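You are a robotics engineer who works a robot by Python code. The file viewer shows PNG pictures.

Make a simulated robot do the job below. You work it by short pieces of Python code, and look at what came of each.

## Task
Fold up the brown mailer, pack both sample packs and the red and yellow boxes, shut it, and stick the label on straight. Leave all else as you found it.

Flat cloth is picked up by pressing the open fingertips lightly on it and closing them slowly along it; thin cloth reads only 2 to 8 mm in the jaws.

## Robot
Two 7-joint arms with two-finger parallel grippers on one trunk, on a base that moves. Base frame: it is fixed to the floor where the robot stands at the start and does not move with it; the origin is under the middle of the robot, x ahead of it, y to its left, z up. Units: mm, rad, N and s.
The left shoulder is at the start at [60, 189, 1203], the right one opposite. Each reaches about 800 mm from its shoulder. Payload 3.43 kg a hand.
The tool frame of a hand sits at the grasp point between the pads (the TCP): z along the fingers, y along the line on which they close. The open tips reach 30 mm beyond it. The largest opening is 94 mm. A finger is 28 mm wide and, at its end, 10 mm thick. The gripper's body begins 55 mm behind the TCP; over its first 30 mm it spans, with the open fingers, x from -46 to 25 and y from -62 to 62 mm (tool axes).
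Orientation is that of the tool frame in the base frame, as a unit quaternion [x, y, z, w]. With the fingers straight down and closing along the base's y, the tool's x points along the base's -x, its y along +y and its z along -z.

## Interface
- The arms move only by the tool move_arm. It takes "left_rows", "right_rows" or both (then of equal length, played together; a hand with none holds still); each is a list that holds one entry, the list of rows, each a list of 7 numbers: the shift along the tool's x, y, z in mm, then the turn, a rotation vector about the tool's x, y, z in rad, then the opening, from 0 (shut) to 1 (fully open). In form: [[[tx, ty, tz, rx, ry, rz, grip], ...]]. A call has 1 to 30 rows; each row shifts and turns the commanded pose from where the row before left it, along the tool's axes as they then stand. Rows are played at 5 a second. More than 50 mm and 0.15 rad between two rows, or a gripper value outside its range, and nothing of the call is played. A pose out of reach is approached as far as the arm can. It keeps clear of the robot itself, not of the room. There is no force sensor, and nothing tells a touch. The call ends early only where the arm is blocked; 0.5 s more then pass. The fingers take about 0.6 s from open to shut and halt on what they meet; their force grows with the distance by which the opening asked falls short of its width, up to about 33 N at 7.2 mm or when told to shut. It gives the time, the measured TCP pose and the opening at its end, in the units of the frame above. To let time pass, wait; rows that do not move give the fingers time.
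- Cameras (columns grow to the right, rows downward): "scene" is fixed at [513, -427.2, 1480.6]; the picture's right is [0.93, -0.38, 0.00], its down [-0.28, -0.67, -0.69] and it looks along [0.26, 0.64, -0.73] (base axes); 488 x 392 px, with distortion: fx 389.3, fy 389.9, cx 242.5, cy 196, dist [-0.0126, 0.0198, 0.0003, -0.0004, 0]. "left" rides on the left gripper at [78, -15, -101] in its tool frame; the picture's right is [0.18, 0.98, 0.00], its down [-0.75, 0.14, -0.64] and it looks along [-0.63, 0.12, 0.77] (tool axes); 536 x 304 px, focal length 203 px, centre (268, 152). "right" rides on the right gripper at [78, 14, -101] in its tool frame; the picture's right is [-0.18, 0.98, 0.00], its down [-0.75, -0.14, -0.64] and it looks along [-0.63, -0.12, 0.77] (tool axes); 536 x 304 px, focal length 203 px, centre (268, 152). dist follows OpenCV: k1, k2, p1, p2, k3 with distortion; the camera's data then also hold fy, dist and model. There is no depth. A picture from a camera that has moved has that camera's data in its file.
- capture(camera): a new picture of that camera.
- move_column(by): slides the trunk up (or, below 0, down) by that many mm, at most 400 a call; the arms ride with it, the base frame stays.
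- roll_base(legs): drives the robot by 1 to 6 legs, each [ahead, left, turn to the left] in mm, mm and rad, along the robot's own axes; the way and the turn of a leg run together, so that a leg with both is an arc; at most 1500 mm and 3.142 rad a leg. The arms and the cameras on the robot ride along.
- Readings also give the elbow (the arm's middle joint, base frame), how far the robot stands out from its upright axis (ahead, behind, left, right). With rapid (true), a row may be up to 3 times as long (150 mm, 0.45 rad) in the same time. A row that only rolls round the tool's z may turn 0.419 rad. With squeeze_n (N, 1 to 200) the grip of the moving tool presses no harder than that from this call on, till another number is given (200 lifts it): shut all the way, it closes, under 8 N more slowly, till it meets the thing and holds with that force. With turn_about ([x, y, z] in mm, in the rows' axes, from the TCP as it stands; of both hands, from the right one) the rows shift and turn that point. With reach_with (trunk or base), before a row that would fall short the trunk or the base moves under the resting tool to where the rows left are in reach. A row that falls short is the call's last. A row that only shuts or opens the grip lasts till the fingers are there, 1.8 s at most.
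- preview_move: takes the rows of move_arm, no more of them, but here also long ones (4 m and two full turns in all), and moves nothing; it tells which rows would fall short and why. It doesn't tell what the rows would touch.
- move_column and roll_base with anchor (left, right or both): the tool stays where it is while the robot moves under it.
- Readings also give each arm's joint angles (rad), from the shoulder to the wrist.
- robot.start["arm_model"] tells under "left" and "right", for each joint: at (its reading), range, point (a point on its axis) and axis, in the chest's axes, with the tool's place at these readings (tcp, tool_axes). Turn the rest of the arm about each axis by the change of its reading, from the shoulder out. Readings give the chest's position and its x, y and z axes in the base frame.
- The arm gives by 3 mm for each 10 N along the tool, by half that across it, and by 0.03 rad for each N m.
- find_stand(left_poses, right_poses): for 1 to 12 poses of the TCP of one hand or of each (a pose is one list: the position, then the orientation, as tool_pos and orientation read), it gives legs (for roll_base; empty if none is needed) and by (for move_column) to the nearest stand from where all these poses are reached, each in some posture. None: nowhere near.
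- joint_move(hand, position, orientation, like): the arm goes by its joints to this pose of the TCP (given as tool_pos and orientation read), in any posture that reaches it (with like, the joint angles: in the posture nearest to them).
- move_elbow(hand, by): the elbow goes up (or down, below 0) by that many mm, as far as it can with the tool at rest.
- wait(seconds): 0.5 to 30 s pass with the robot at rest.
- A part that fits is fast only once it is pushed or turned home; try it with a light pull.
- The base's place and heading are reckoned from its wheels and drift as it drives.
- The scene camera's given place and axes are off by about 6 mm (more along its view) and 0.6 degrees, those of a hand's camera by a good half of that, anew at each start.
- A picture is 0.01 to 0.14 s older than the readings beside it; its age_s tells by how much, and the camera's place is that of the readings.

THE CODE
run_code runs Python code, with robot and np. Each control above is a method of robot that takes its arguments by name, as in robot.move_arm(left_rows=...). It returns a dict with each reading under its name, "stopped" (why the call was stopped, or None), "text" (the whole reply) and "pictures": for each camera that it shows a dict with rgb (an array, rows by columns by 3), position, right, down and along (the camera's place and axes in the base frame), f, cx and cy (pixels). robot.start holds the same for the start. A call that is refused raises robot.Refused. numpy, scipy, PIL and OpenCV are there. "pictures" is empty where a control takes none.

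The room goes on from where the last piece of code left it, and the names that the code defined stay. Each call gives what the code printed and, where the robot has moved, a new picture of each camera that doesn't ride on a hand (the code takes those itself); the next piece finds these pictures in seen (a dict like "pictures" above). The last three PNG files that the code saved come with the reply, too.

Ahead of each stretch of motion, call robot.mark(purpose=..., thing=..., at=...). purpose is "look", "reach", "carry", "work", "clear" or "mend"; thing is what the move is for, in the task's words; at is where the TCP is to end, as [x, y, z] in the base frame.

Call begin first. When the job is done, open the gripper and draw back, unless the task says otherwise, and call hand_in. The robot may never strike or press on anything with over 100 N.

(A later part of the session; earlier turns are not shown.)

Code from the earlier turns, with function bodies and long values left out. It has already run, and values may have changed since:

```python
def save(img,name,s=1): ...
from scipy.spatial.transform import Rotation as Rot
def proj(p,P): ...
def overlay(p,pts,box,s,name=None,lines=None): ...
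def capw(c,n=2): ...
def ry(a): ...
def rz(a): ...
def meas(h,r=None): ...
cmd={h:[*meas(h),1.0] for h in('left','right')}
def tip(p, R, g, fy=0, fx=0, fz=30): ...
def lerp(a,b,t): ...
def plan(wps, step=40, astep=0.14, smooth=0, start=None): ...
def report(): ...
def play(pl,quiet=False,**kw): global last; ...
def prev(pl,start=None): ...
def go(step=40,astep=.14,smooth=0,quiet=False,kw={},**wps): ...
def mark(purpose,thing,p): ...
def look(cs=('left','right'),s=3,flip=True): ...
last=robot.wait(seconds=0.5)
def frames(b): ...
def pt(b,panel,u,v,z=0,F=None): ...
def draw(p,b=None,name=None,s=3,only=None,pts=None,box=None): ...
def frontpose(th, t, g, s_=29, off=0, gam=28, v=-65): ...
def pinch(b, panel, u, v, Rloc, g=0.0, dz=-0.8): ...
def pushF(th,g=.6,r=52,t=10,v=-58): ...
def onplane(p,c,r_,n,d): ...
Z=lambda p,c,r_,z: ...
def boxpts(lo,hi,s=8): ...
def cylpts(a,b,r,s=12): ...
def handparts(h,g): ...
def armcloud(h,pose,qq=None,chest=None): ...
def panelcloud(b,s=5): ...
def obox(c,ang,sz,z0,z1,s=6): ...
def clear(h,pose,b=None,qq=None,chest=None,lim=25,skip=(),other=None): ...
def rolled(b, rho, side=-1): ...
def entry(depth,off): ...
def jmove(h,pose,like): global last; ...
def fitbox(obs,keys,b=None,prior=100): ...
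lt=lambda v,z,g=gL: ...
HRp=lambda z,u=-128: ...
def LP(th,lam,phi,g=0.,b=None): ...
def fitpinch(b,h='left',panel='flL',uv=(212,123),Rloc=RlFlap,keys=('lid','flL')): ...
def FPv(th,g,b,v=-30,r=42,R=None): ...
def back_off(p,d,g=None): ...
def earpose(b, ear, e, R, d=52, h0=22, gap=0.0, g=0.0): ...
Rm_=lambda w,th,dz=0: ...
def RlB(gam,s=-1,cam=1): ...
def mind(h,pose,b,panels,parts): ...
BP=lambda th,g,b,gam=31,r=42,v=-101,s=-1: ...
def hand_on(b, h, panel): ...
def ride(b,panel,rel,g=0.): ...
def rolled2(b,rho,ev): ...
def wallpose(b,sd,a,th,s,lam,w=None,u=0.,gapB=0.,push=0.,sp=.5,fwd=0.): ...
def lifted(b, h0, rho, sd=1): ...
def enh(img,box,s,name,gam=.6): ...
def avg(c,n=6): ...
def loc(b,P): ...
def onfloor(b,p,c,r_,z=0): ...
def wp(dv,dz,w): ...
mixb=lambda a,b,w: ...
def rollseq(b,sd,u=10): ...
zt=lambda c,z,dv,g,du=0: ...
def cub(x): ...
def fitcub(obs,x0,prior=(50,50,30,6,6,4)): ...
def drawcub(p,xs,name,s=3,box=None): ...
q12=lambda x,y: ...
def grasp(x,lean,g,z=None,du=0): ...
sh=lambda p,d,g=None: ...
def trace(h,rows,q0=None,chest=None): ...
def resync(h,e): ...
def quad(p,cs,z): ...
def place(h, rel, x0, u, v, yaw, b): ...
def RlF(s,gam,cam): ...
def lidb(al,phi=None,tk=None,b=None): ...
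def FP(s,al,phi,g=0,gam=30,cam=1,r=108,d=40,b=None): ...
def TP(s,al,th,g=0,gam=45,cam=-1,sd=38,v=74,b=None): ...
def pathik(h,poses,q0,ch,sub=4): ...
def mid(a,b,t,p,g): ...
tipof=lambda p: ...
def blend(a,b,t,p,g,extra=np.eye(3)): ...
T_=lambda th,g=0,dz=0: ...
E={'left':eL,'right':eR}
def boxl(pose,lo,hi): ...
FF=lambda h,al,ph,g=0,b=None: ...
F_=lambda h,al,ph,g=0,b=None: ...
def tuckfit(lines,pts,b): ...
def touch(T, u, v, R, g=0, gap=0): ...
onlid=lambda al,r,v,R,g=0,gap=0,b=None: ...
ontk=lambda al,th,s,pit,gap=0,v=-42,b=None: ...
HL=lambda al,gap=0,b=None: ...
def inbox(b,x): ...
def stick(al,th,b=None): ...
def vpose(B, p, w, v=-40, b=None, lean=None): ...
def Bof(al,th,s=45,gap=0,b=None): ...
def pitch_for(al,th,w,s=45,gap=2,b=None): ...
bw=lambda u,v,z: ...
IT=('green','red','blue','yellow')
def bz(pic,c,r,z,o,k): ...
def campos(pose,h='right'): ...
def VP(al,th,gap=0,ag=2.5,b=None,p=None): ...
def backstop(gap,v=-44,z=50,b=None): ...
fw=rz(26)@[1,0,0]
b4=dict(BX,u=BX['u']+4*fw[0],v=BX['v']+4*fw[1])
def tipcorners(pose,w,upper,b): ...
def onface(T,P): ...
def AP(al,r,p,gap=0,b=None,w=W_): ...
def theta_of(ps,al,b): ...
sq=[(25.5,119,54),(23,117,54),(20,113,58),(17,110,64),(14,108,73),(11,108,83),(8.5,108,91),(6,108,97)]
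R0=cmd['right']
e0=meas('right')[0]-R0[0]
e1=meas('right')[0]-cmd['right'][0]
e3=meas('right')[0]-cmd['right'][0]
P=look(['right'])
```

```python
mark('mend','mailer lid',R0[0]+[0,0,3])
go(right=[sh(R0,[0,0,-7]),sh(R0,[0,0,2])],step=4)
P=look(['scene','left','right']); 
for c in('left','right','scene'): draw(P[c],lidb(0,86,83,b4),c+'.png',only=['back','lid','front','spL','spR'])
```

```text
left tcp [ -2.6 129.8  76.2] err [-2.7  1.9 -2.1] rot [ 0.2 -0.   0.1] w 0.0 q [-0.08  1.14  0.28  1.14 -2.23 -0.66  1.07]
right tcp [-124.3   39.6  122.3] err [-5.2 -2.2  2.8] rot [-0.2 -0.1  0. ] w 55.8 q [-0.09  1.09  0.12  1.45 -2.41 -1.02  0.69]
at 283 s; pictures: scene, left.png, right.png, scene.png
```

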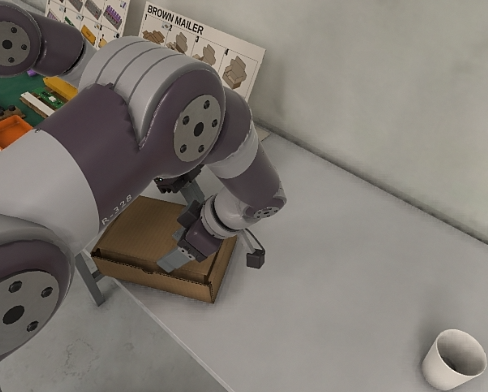

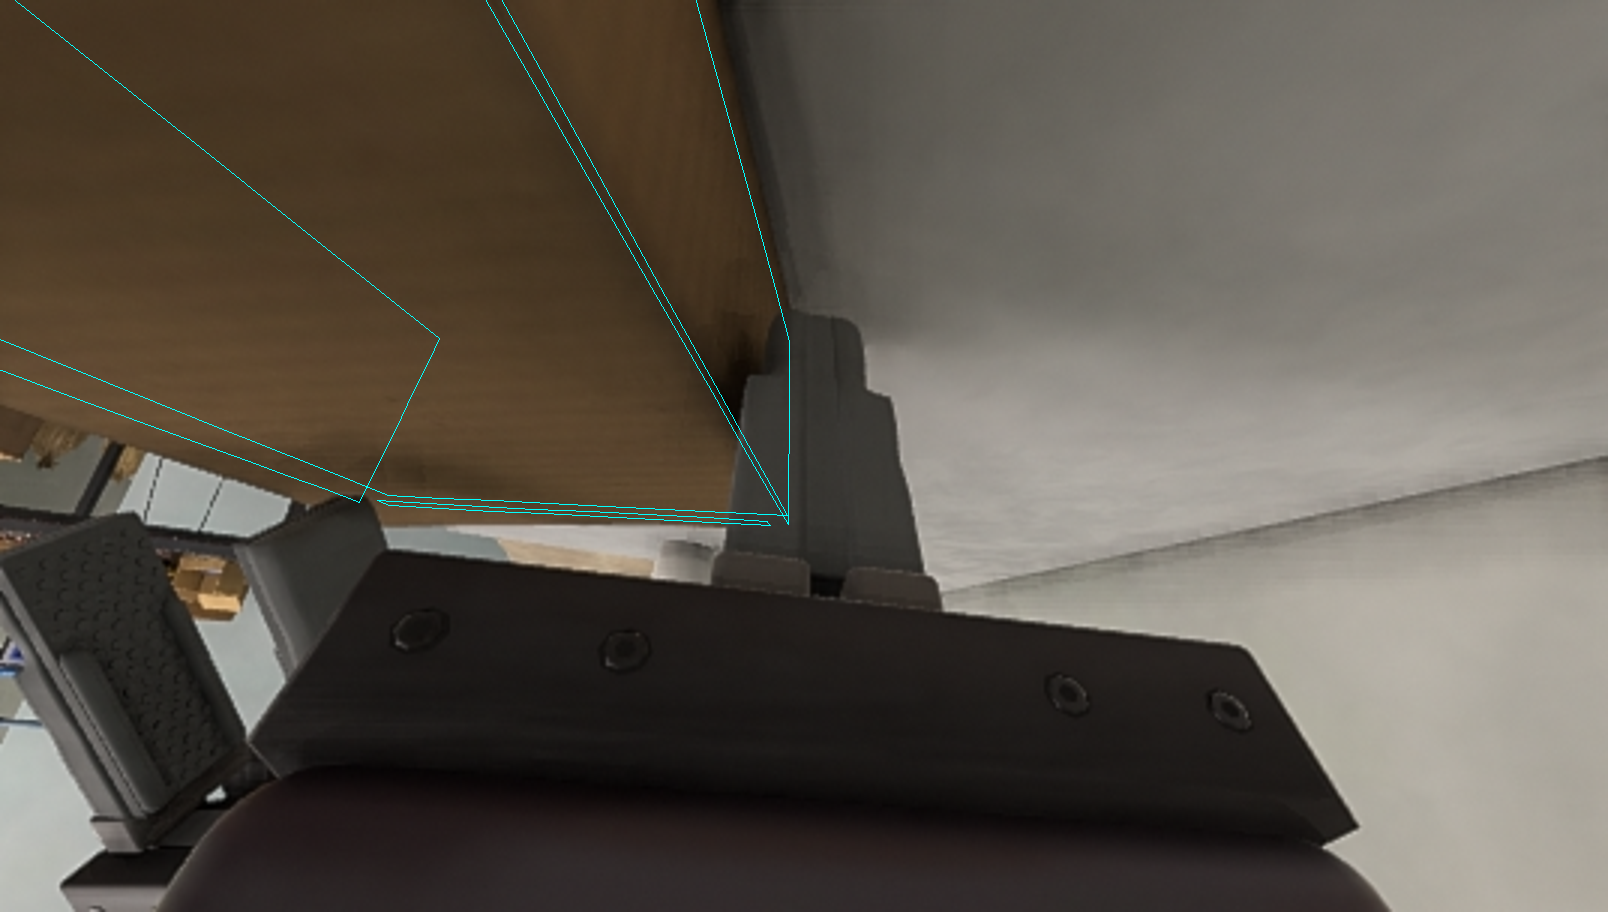

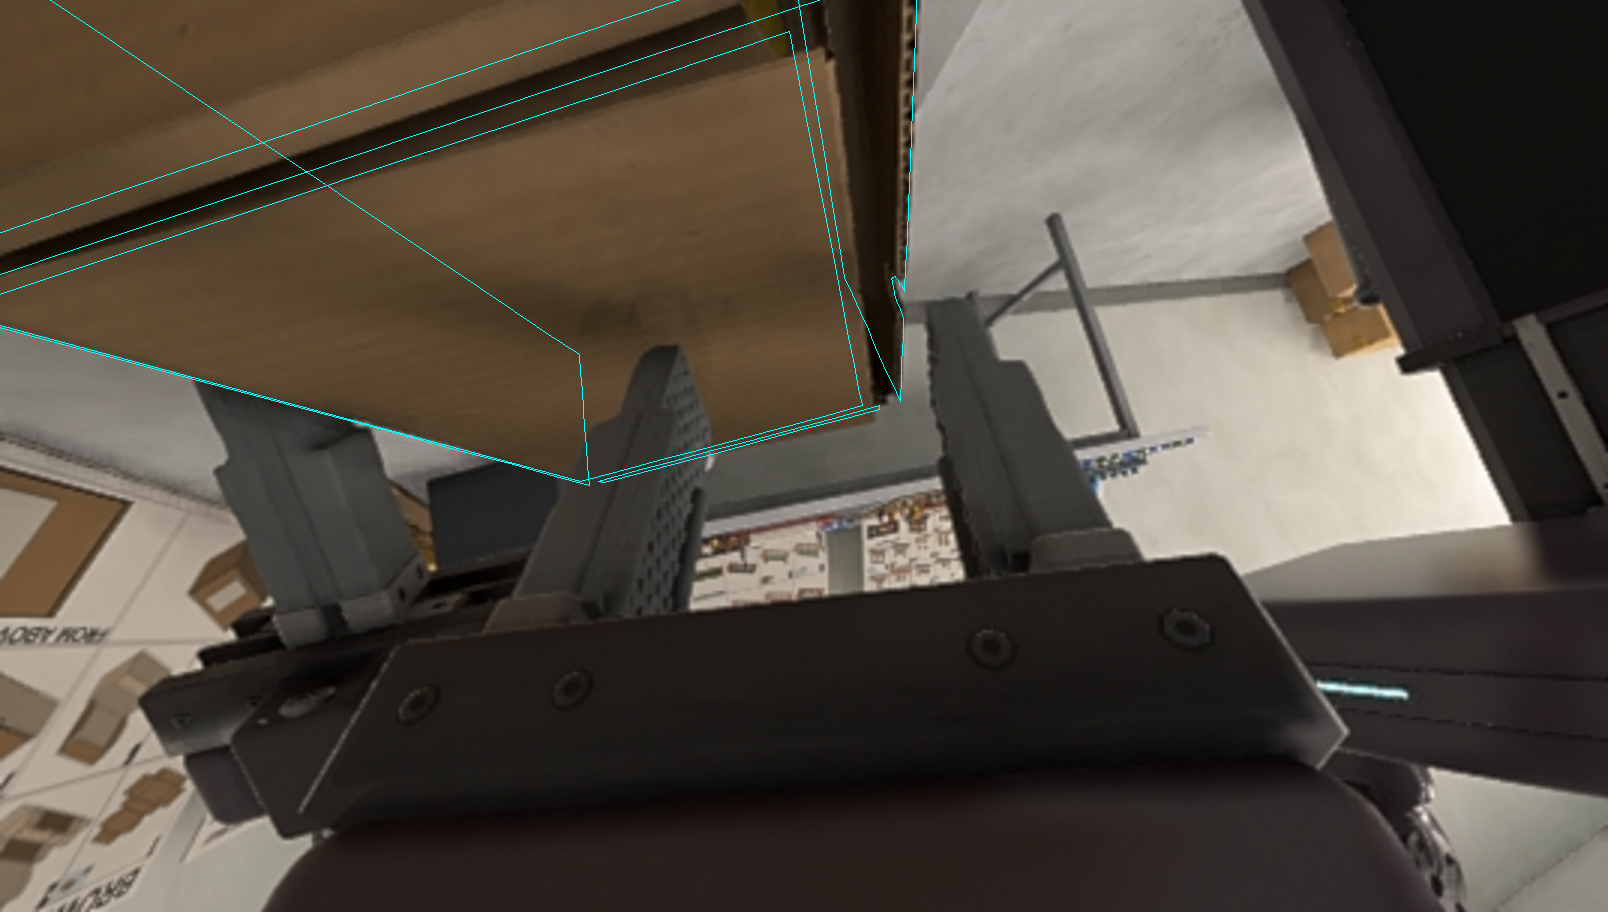

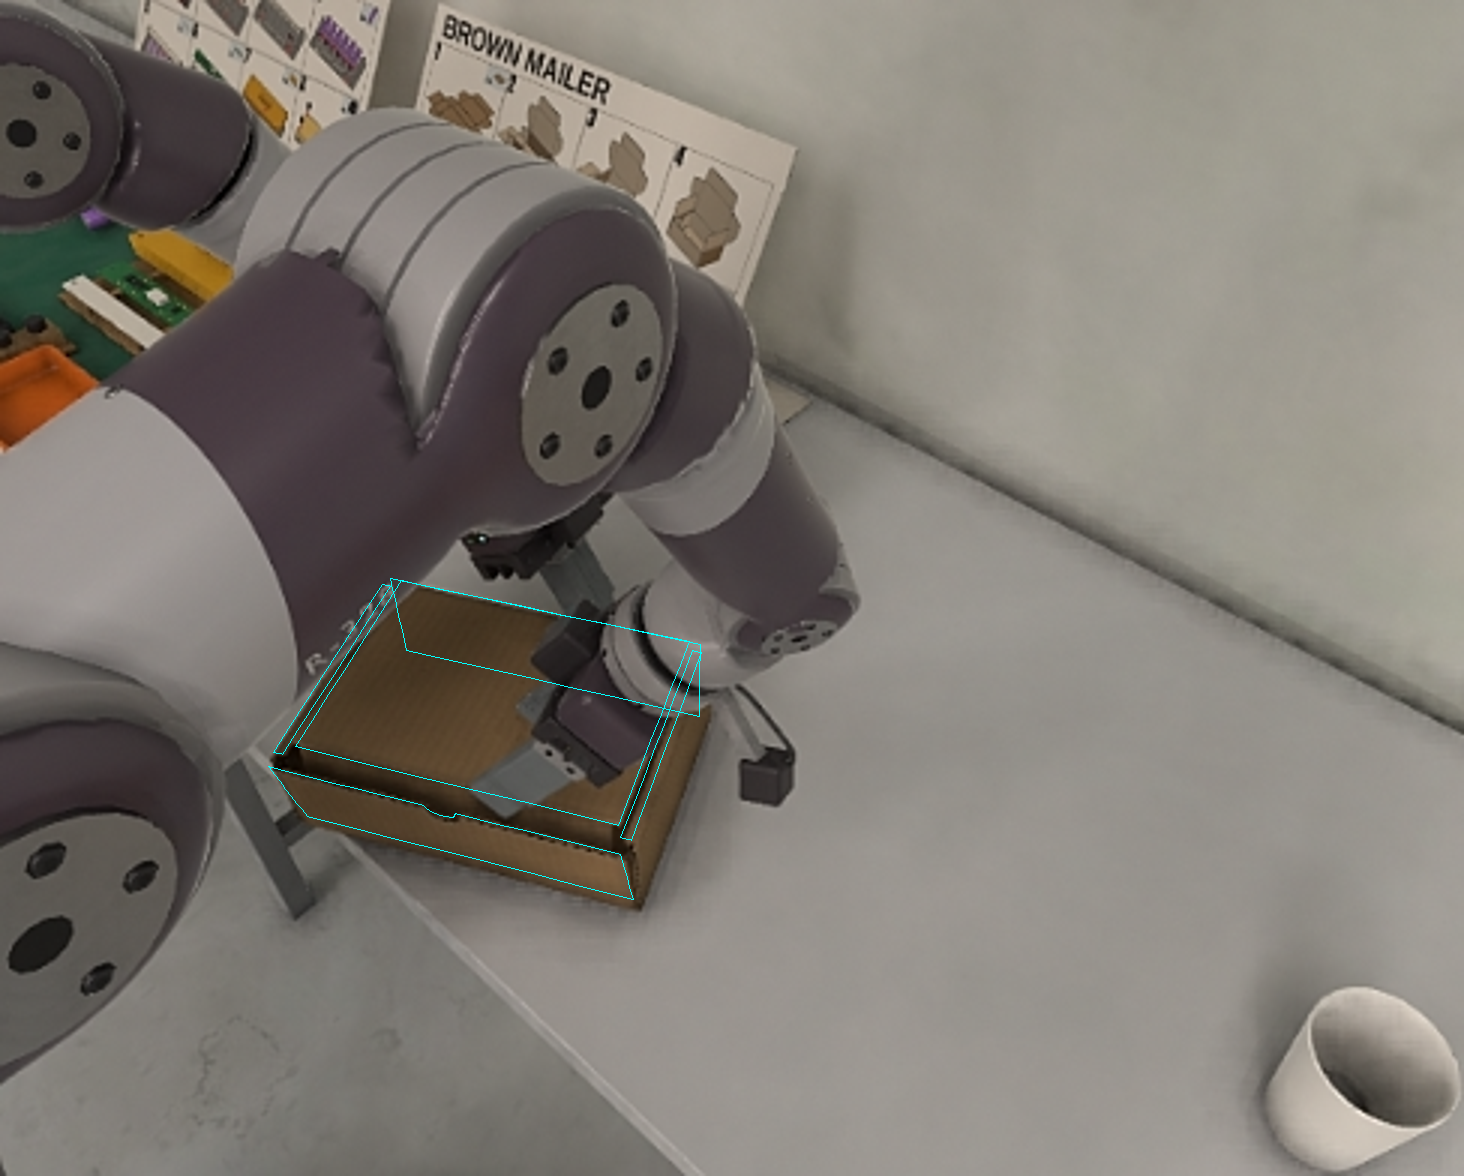

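```python
p,l,s=avg('right',3),avg('left',3),avg('scene',4); P=dict(right=p,left=l,scene=s)
enh(p['rgb'],(250,0,330,150),7,'a.png',.7)
b5=lidb(2.8,86,84,b4)
def tiltb(b,tau,u=None,v=None,yaw=None):
    # mailer tipped back by tau about its rear bottom edge
    bb=dict(b); 
    if u is not None: bb.update(u=u,v=v,yaw=yaw)
    piv=np.array([77.,0,-1.6]); c=np.array([bb['u'],bb['v'],0])+rz(bb['yaw'])@(piv-ry(tau)@piv)
    bb.update(u=c[0],v=c[1],z=c[2],pitch=tau); return bb
print(pt(tiltb(b5,35),'front',-149,0).round(),pt(tiltb(b5,35),'bot',77,0,-1.6).round(1),pt(b5,'bot',77,0,-1.6).round(1))
def WP(b,depth,g,lean=32,v=-34,off=0):
    l=np.radians(lean); z=np.array([np.cos(l),np.sin(l),0]); x=np.array([np.sin(l),-np.cos(l),0]); Rl=np.c_[x,np.cross(z,x),z]
    T=frames(b)['front']; return tip((T@[-149+depth,v,-1.2+off,1])[:3],T[:3,:3]@Rl,g,fx=12,fz=29.5)
print(np.degrees(Rot.from_matrix(WP(b5,14,0)[1]@cmd['right'][1].T).magnitude()))
path=[WP(b5,14,0)]+[WP(tiltb(b5,t),14,0) for t in(10,20,30,38,25,12)]+[WP(tiltb(b5,8,-75,105,8),14,0),WP(tiltb(b5,0,-55,100,-8),14,0)]
qs,es=pathik('right',[cmd['right']]+path,last['right_joint angles'],None); print(qs.round(2),es.round(1))
prev({'right':path});
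```

```text
[-116.  107.  152.] [-34.7 147.   -1.6] [-34.7 147.   -1.6]
16.989229600308537
[[-0.09  1.11  0.11  1.42 -2.42 -1.03  0.7 ]
 [-0.12  0.88  0.39  1.69 -1.96 -0.62  0.06]
 [-0.16  0.93  0.22  1.63 -2.33 -0.75  0.57]
 [-0.19  1.03  0.1   1.46 -2.55 -0.99  0.93]
 [-0.22  1.19 -0.01  1.21 -2.67 -1.3   1.19]
 [-0.24  1.4  -0.13  0.88 -2.7  -1.6   1.38]
 [-0.2   1.1   0.05  1.34 -2.62 -1.14  1.07]
 [-0.16  0.94  0.21  1.59 -2.39 -0.8   0.65]
 [-0.16  0.84  0.35  1.69 -1.95 -0.61  0.47]
 [-0.25  0.66  0.73  1.62 -1.15 -0.51 -0.04]] [0. 0. 0. 0. 0. 0. 0. 0. 0. 0.]
9 rows: every row is in reach
at 283 s; pictures: scene, a.png
```

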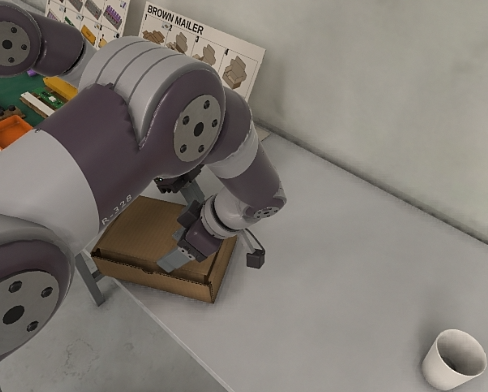

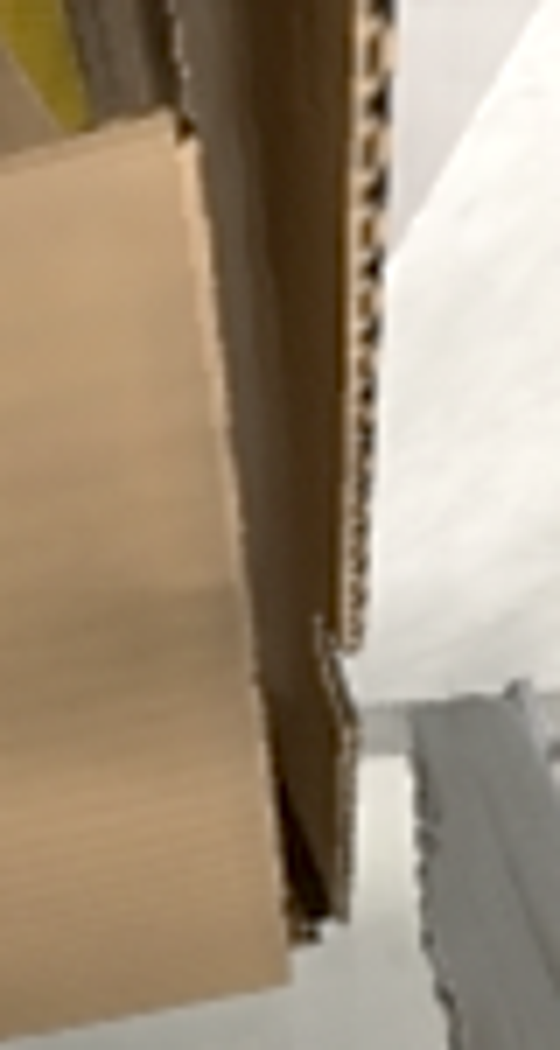

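```python
def bz(pic,c,r,z,o,k,b): return inbox(b,onplane(pic,(o[0]+c/k)*3,(o[1]+r/k)*3,[0,0,1],z)).round(1)
print(inbox(b5,np.array(p['position'])).round(1))
for n,c,r,z in(('ridge R',200,150,81),('ridge mid',238,520,81),('ridge L',288,975,81),('wall in R',354,10,72),('wall in mid',338,560,72),('wall out R',398,10,72),('wall out mid',368,560,72),('wall out L',350,915,72)):
    print(n,bz(p,c,r,z,(250,0),7,b5))
print(inbox(b5,pt(b5,'front',-149,0,-1.2)).round(1),inbox(b5,pt(b5,'lid',297,0,-1.2)).round(1))
```

```text
[ -61.2 -182.9  148.8]
ridge R [ -71.1 -109.6   81. ]
ridge mid [-70.7 -69.9  81. ]
ridge L [-69.7  95.1  81. ]
wall in R [ -82.8 -106.6   72. ]
wall in mid [-82.  -41.8  72. ]
wall out R [ -85.7 -105.6   72. ]
wall out mid [-85.3 -40.   72. ]
wall out L [-84.8  96.5  72. ]
[-86.4   0.   71.6] [-66.2  -0.   79.3]
at 283 s; pictures: none, as the robot has not moved
```

```python
b5=dict(b5,front=83.7,back=87.2); b5['lid']=180-b5['back']-2.9; b5['tuck']=88.3
print(inbox(b5,pt(b5,'front',-149,0,-1.2)).round(1),inbox(b5,pt(b5,'lid',297,0,-1.2)).round(1))
def WPo(b,depth,w,gap=0,lean=32,v=-36):
    # inner finger's pad lies gap mm behind the wall's inner face; its lowest corner is depth below the rim
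    ps=WP(b,depth,w/94,lean,v); n=frames(b)['front'][:3,2]
    return sh(ps,n*(1.5+gap-w/2))
E['right']=np.array([-3.8,-2.5,3.0]); E['left']=meas('left')[0]-cmd['left'][0]
pre=WPo(b5,-7,22,-2.5); R0=cmd['right']; L0=cmd['left']
wr=[blend(R0,pre,.6,tipof(lerp(R0,sh(pre,-E['right']),.7))+[0,0,14],.35),sh(pre,-E['right']+[0,0,10]),sh(pre,-E['right'])]
waitL=tip([-5,235,175],L0[1],0)
wl=[sh(L0,fw*16+[0,0,4]),sh(L0,fw*22+[0,45,75]),waitL]
pl=plan({'left':wl,'right':wr},step=26,astep=.12,smooth=1); r=prev(pl)
for pr,pl_ in zip(pl['right'],pl['left']):
    print(inbox(b5,tipcorners(sh(pr,E['right']),pr[2]*94,True,b5)[2]).round(),'| L',clear('left',sh(pl_,E['left']),b5,lim=16,skip=IT))
print(clear('left',waitL,tiltb(b5,38),lim=60,skip=IT,other=armcloud('right',WP(tiltb(b5,38),14,0))))
```

```text
[-84.2   0.   71.9] [-68.9   0.   79.7]
8 rows: every row is in reach
[-54. -42.  95.] | L finger-back 9, finger-lid 9
[-71. -38.  95.] | L 
[-77. -37.  93.] | L 
[-82. -36.  91.] | L 
[-85. -35.  88.] | L 
[-86. -35.  85.] | L 
[-86. -35.  82.] | L 
[-86. -35.  79.] | L
at 283 s; pictures: scene
```

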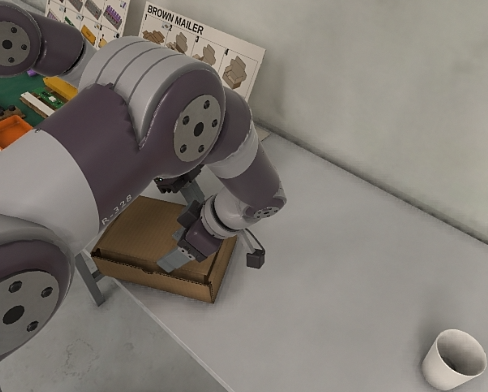

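```python
import inspect
P=look(('scene','left','right'),s=3)
print(len(pl['left']), [np.round(tipof(x),0) for x in pl['left']], [np.round(tipof(x),0) for x in pl['right']])
print(prev(pl)['text'][:600])
```

```text
8 [array([ 13., 118.,  55.]), array([ 18., 131.,  73.]), array([ 20., 145.,  94.]), array([ 20., 160., 114.]), array([ 17., 178., 132.]), array([ 11., 196., 147.]), array([  3., 216., 161.]), array([ -5., 235., 175.])] [array([-152.,   54.,   98.]), array([-166.,   52.,   97.]), array([-170.,   51.,   94.]), array([-174.,   50.,   92.]), array([-176.,   50.,   89.]), array([-177.,   50.,   86.]), array([-177.,   50.,   83.]), array([-177.,   50.,   80.])]
8 rows: every row is in reach
every row is in reach
at 283 s; pictures: scene, scene.png, left.png, right.png
```

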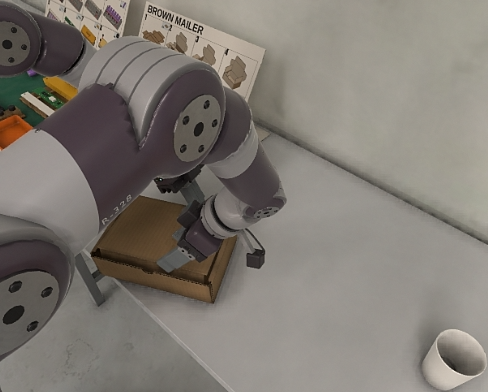

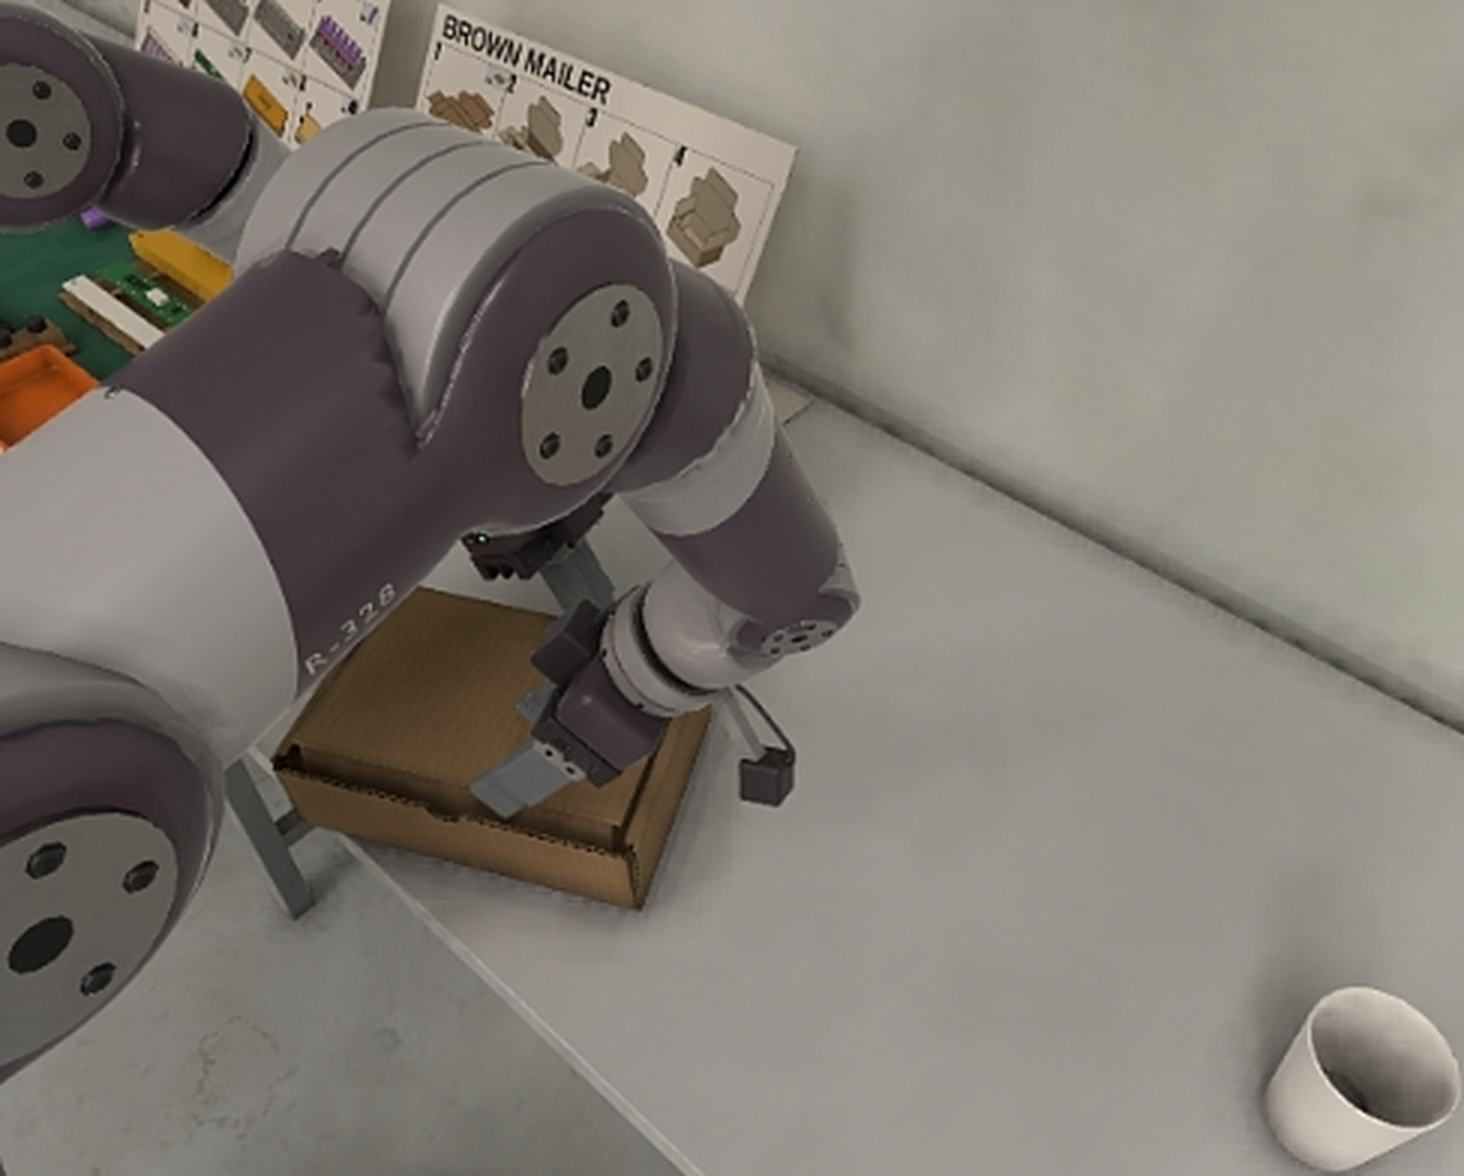

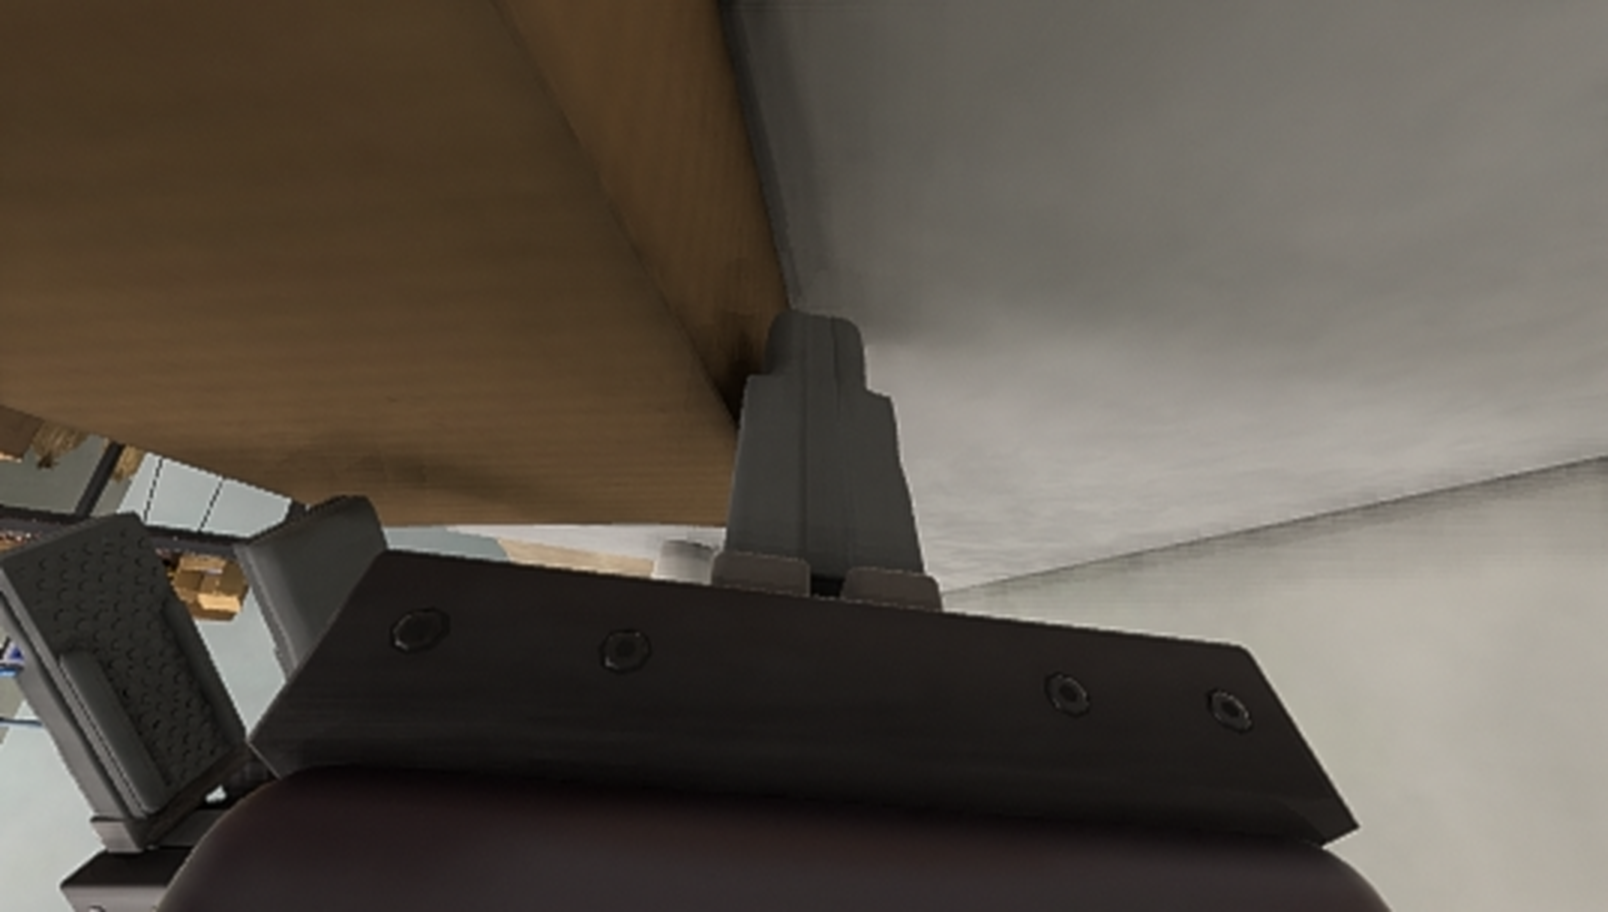

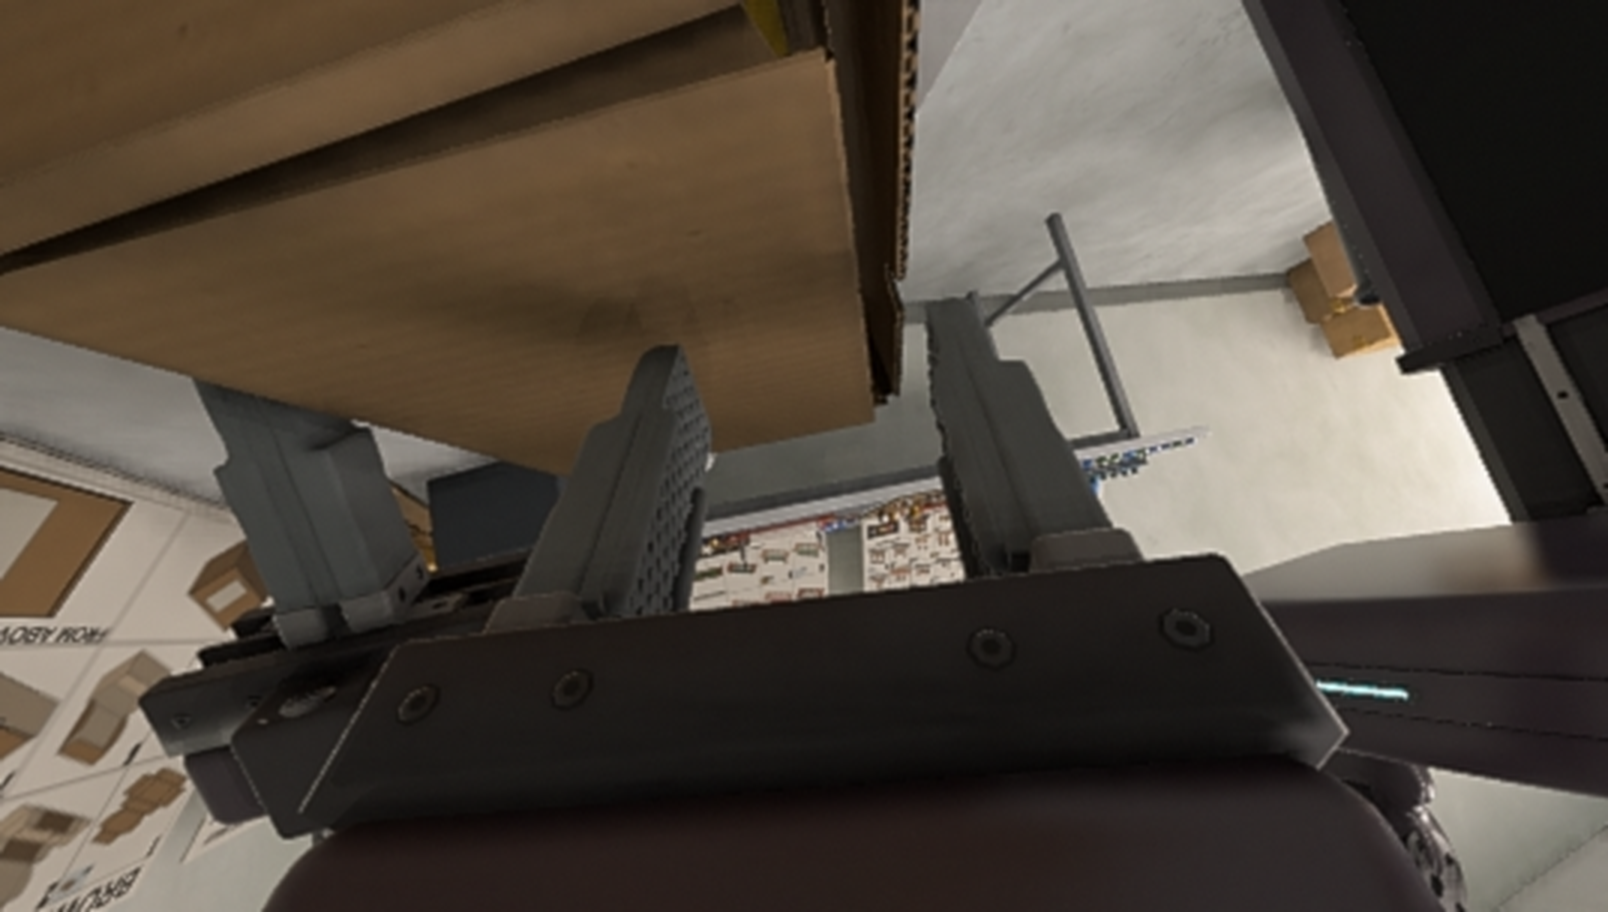

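```python
mark('mend','mailer front wall',pre[0])
play(pl)
pr=avg('right',4); ps_=capw('scene')
save(pr['rgb'],'right.png',3)
draw(pr,b5,'r2.png',only=['front','lid','tuck'])
draw(ps_,b5,'s2.png',s=6,only=['front','lid','tuck'],box=(70,170,270,320))
```

```text
left tcp [-12.3 252.2 199. ] err [-4.7  2.4 -2. ] rot [ 0.2 -0.   0.1] w 0.0 q [ 0.18  0.85  0.22  1.33 -2.43 -0.87  1.07]
right tcp [-176.9   33.   109.1] err [-4.9 -1.4  3.4] rot [-0.2  0.1  0.2] w 22.5 q [-0.11  0.82  0.35  1.77 -2.02 -0.63  0.13]
at 285 s; pictures: scene, right.png, r2.png, s2.png
```

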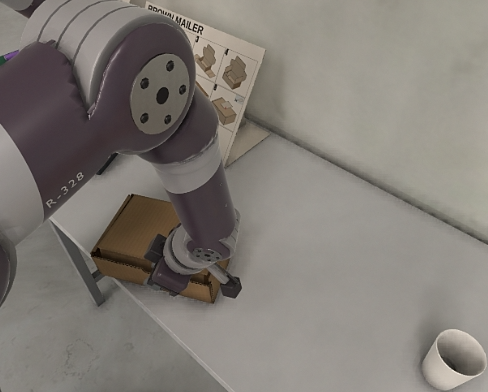

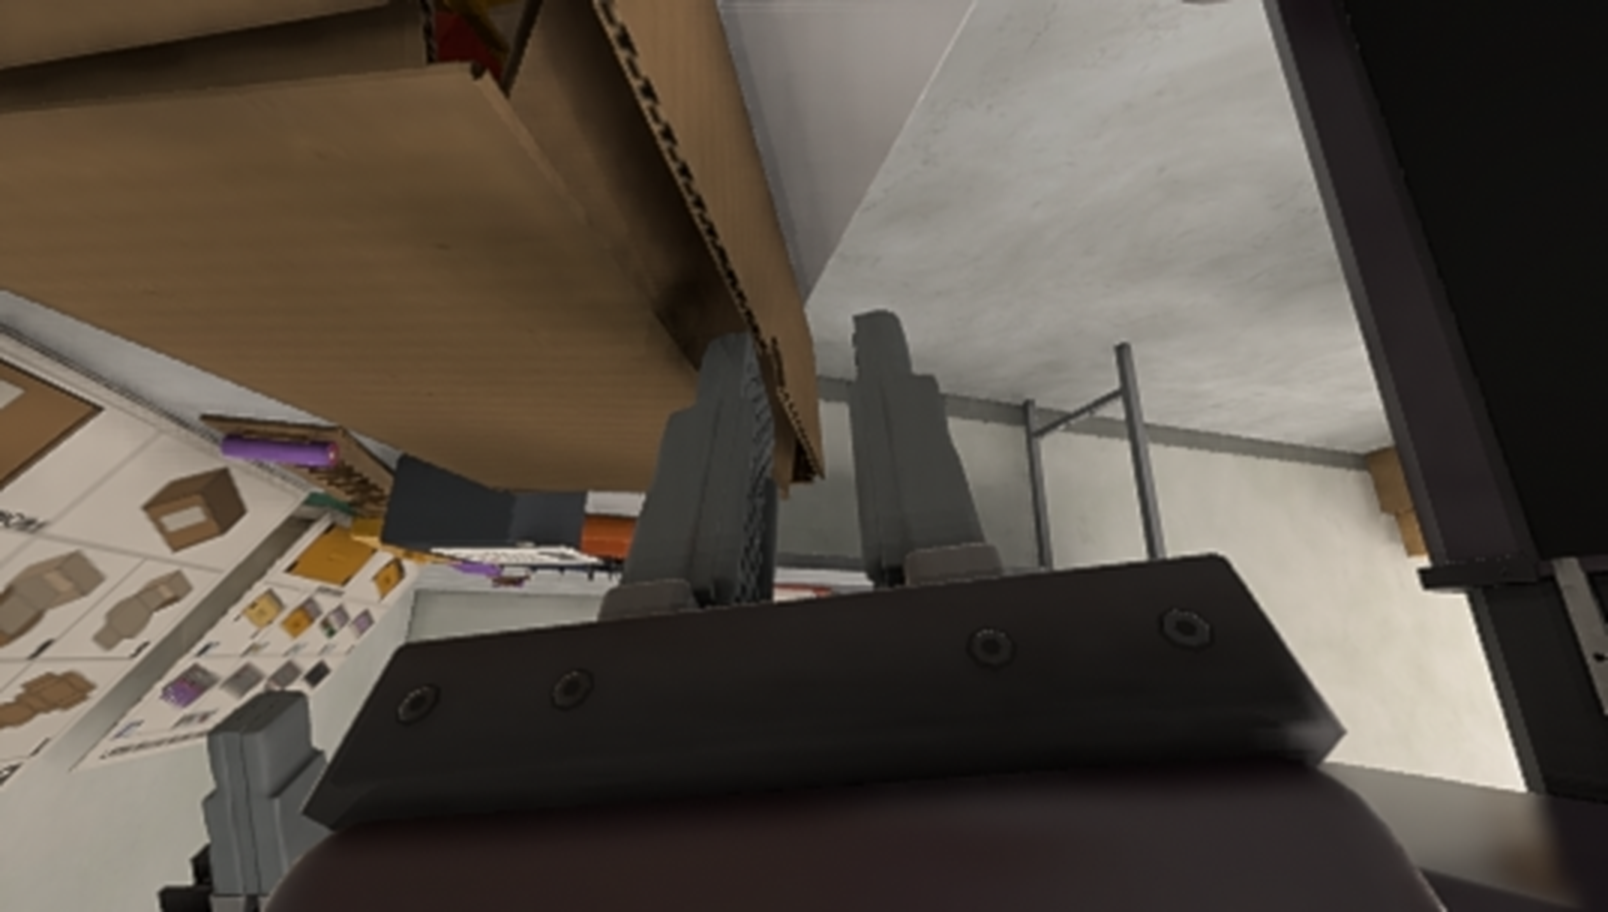

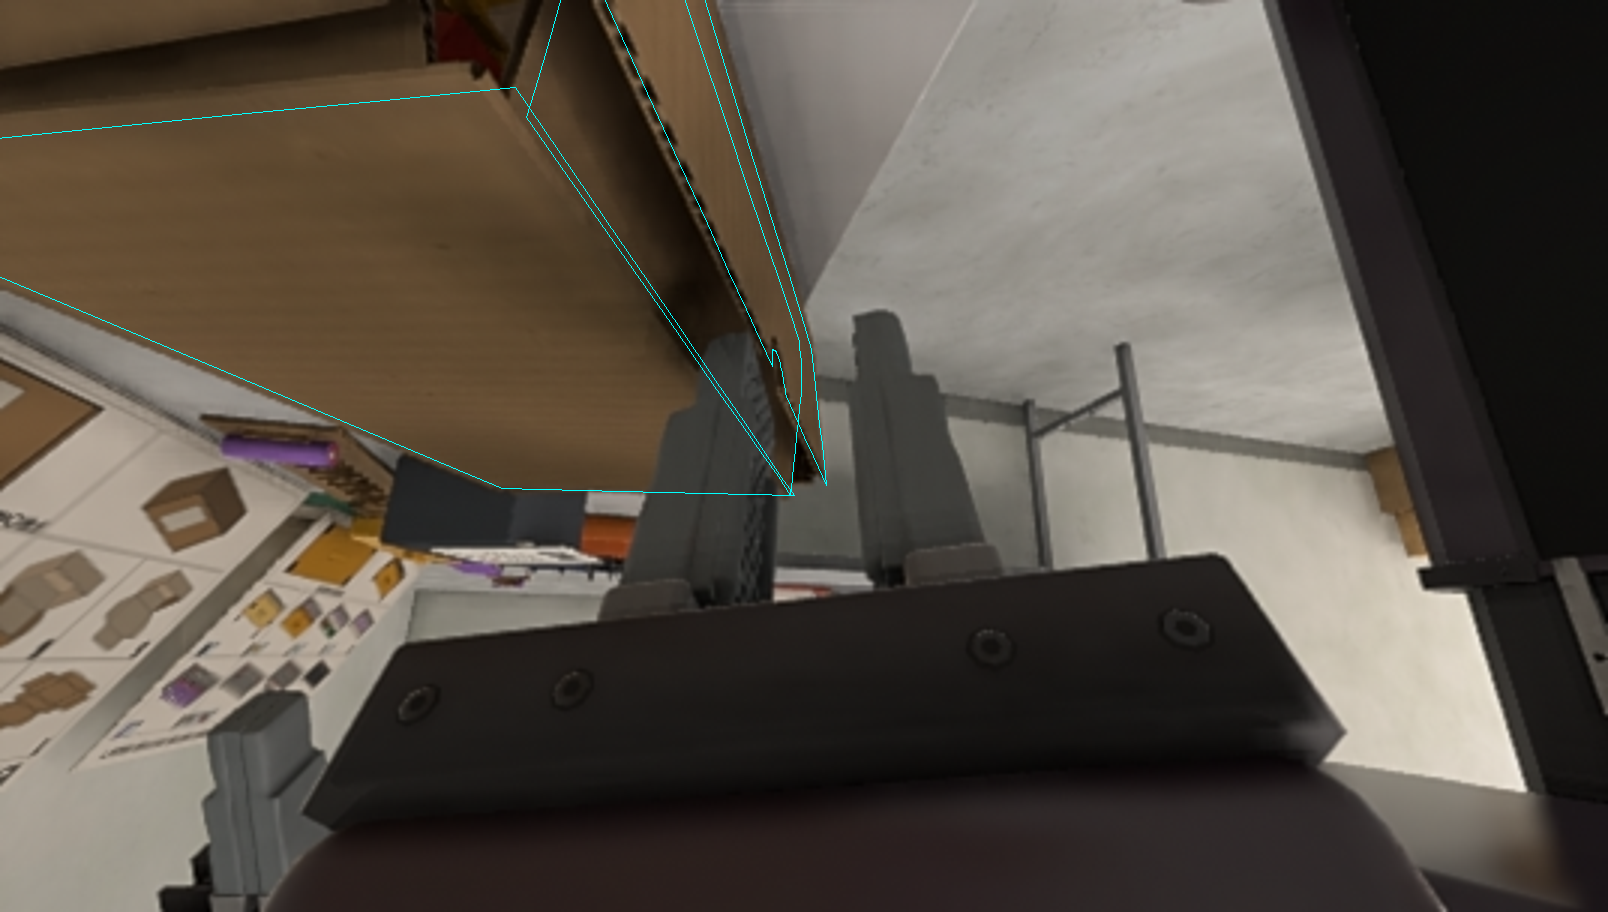

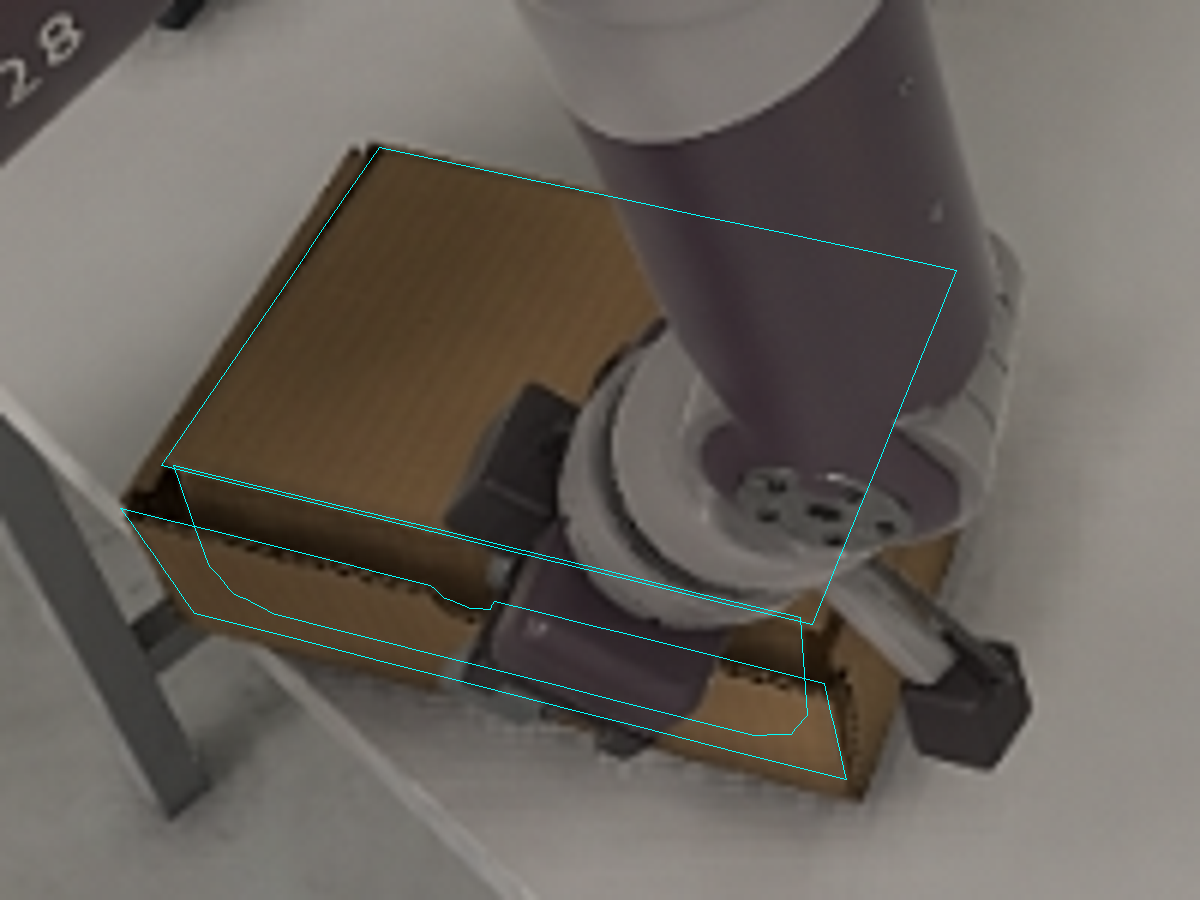

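```python
Pm,Rm=meas('right'); w=last['right_width']
print('y axis in W',Rm[:,1].round(2),'fw',fw)
sg=np.sign(Rm[:,1]@fw)
fc=[]
for s_ in (sg,-sg):
    for y in (w/2,w/2+10):
        for x in (-14,14):
            p=Pm+Rm@[x,s_*y,30]; fc.append(p); print(s_,y,x,inbox(b5,p).round(1), (np.array(proj(pr,p))*3).round(0))
overlay(pr,np.array(fc),(200,70,330,170),10,'a.png')
enh(pr['rgb'],(200,70,330,170),10,'b.png',.6)
enh(pr['rgb'],(120,0,260,100),10,'c.png',.6)
```

```text
y axis in W [-0.89 -0.44 -0.11] fw [0.899 0.438 0.   ]
-1.0 11.25 -14 [-87.9 -12.2  92.3] [[785. 431.]]
-1.0 11.25 14 [-86.2 -36.   77.6] [[762. 338.]]
-1.0 21.25 -14 [-77.9 -12.2  93.4] [[749. 436.]]
-1.0 21.25 14 [-76.3 -36.   78.7] [[721. 344.]]
1.0 11.25 -14 [-110.2  -12.3   89.9] [[870. 418.]]
1.0 11.25 14 [-108.6  -36.1   75.2] [[856. 322.]]
1.0 21.25 -14 [-120.2  -12.3   88.9] [[908. 413.]]
1.0 21.25 14 [-118.5  -36.1   74.2] [[899. 315.]]
at 285 s; pictures: a.png, b.png, c.png
```

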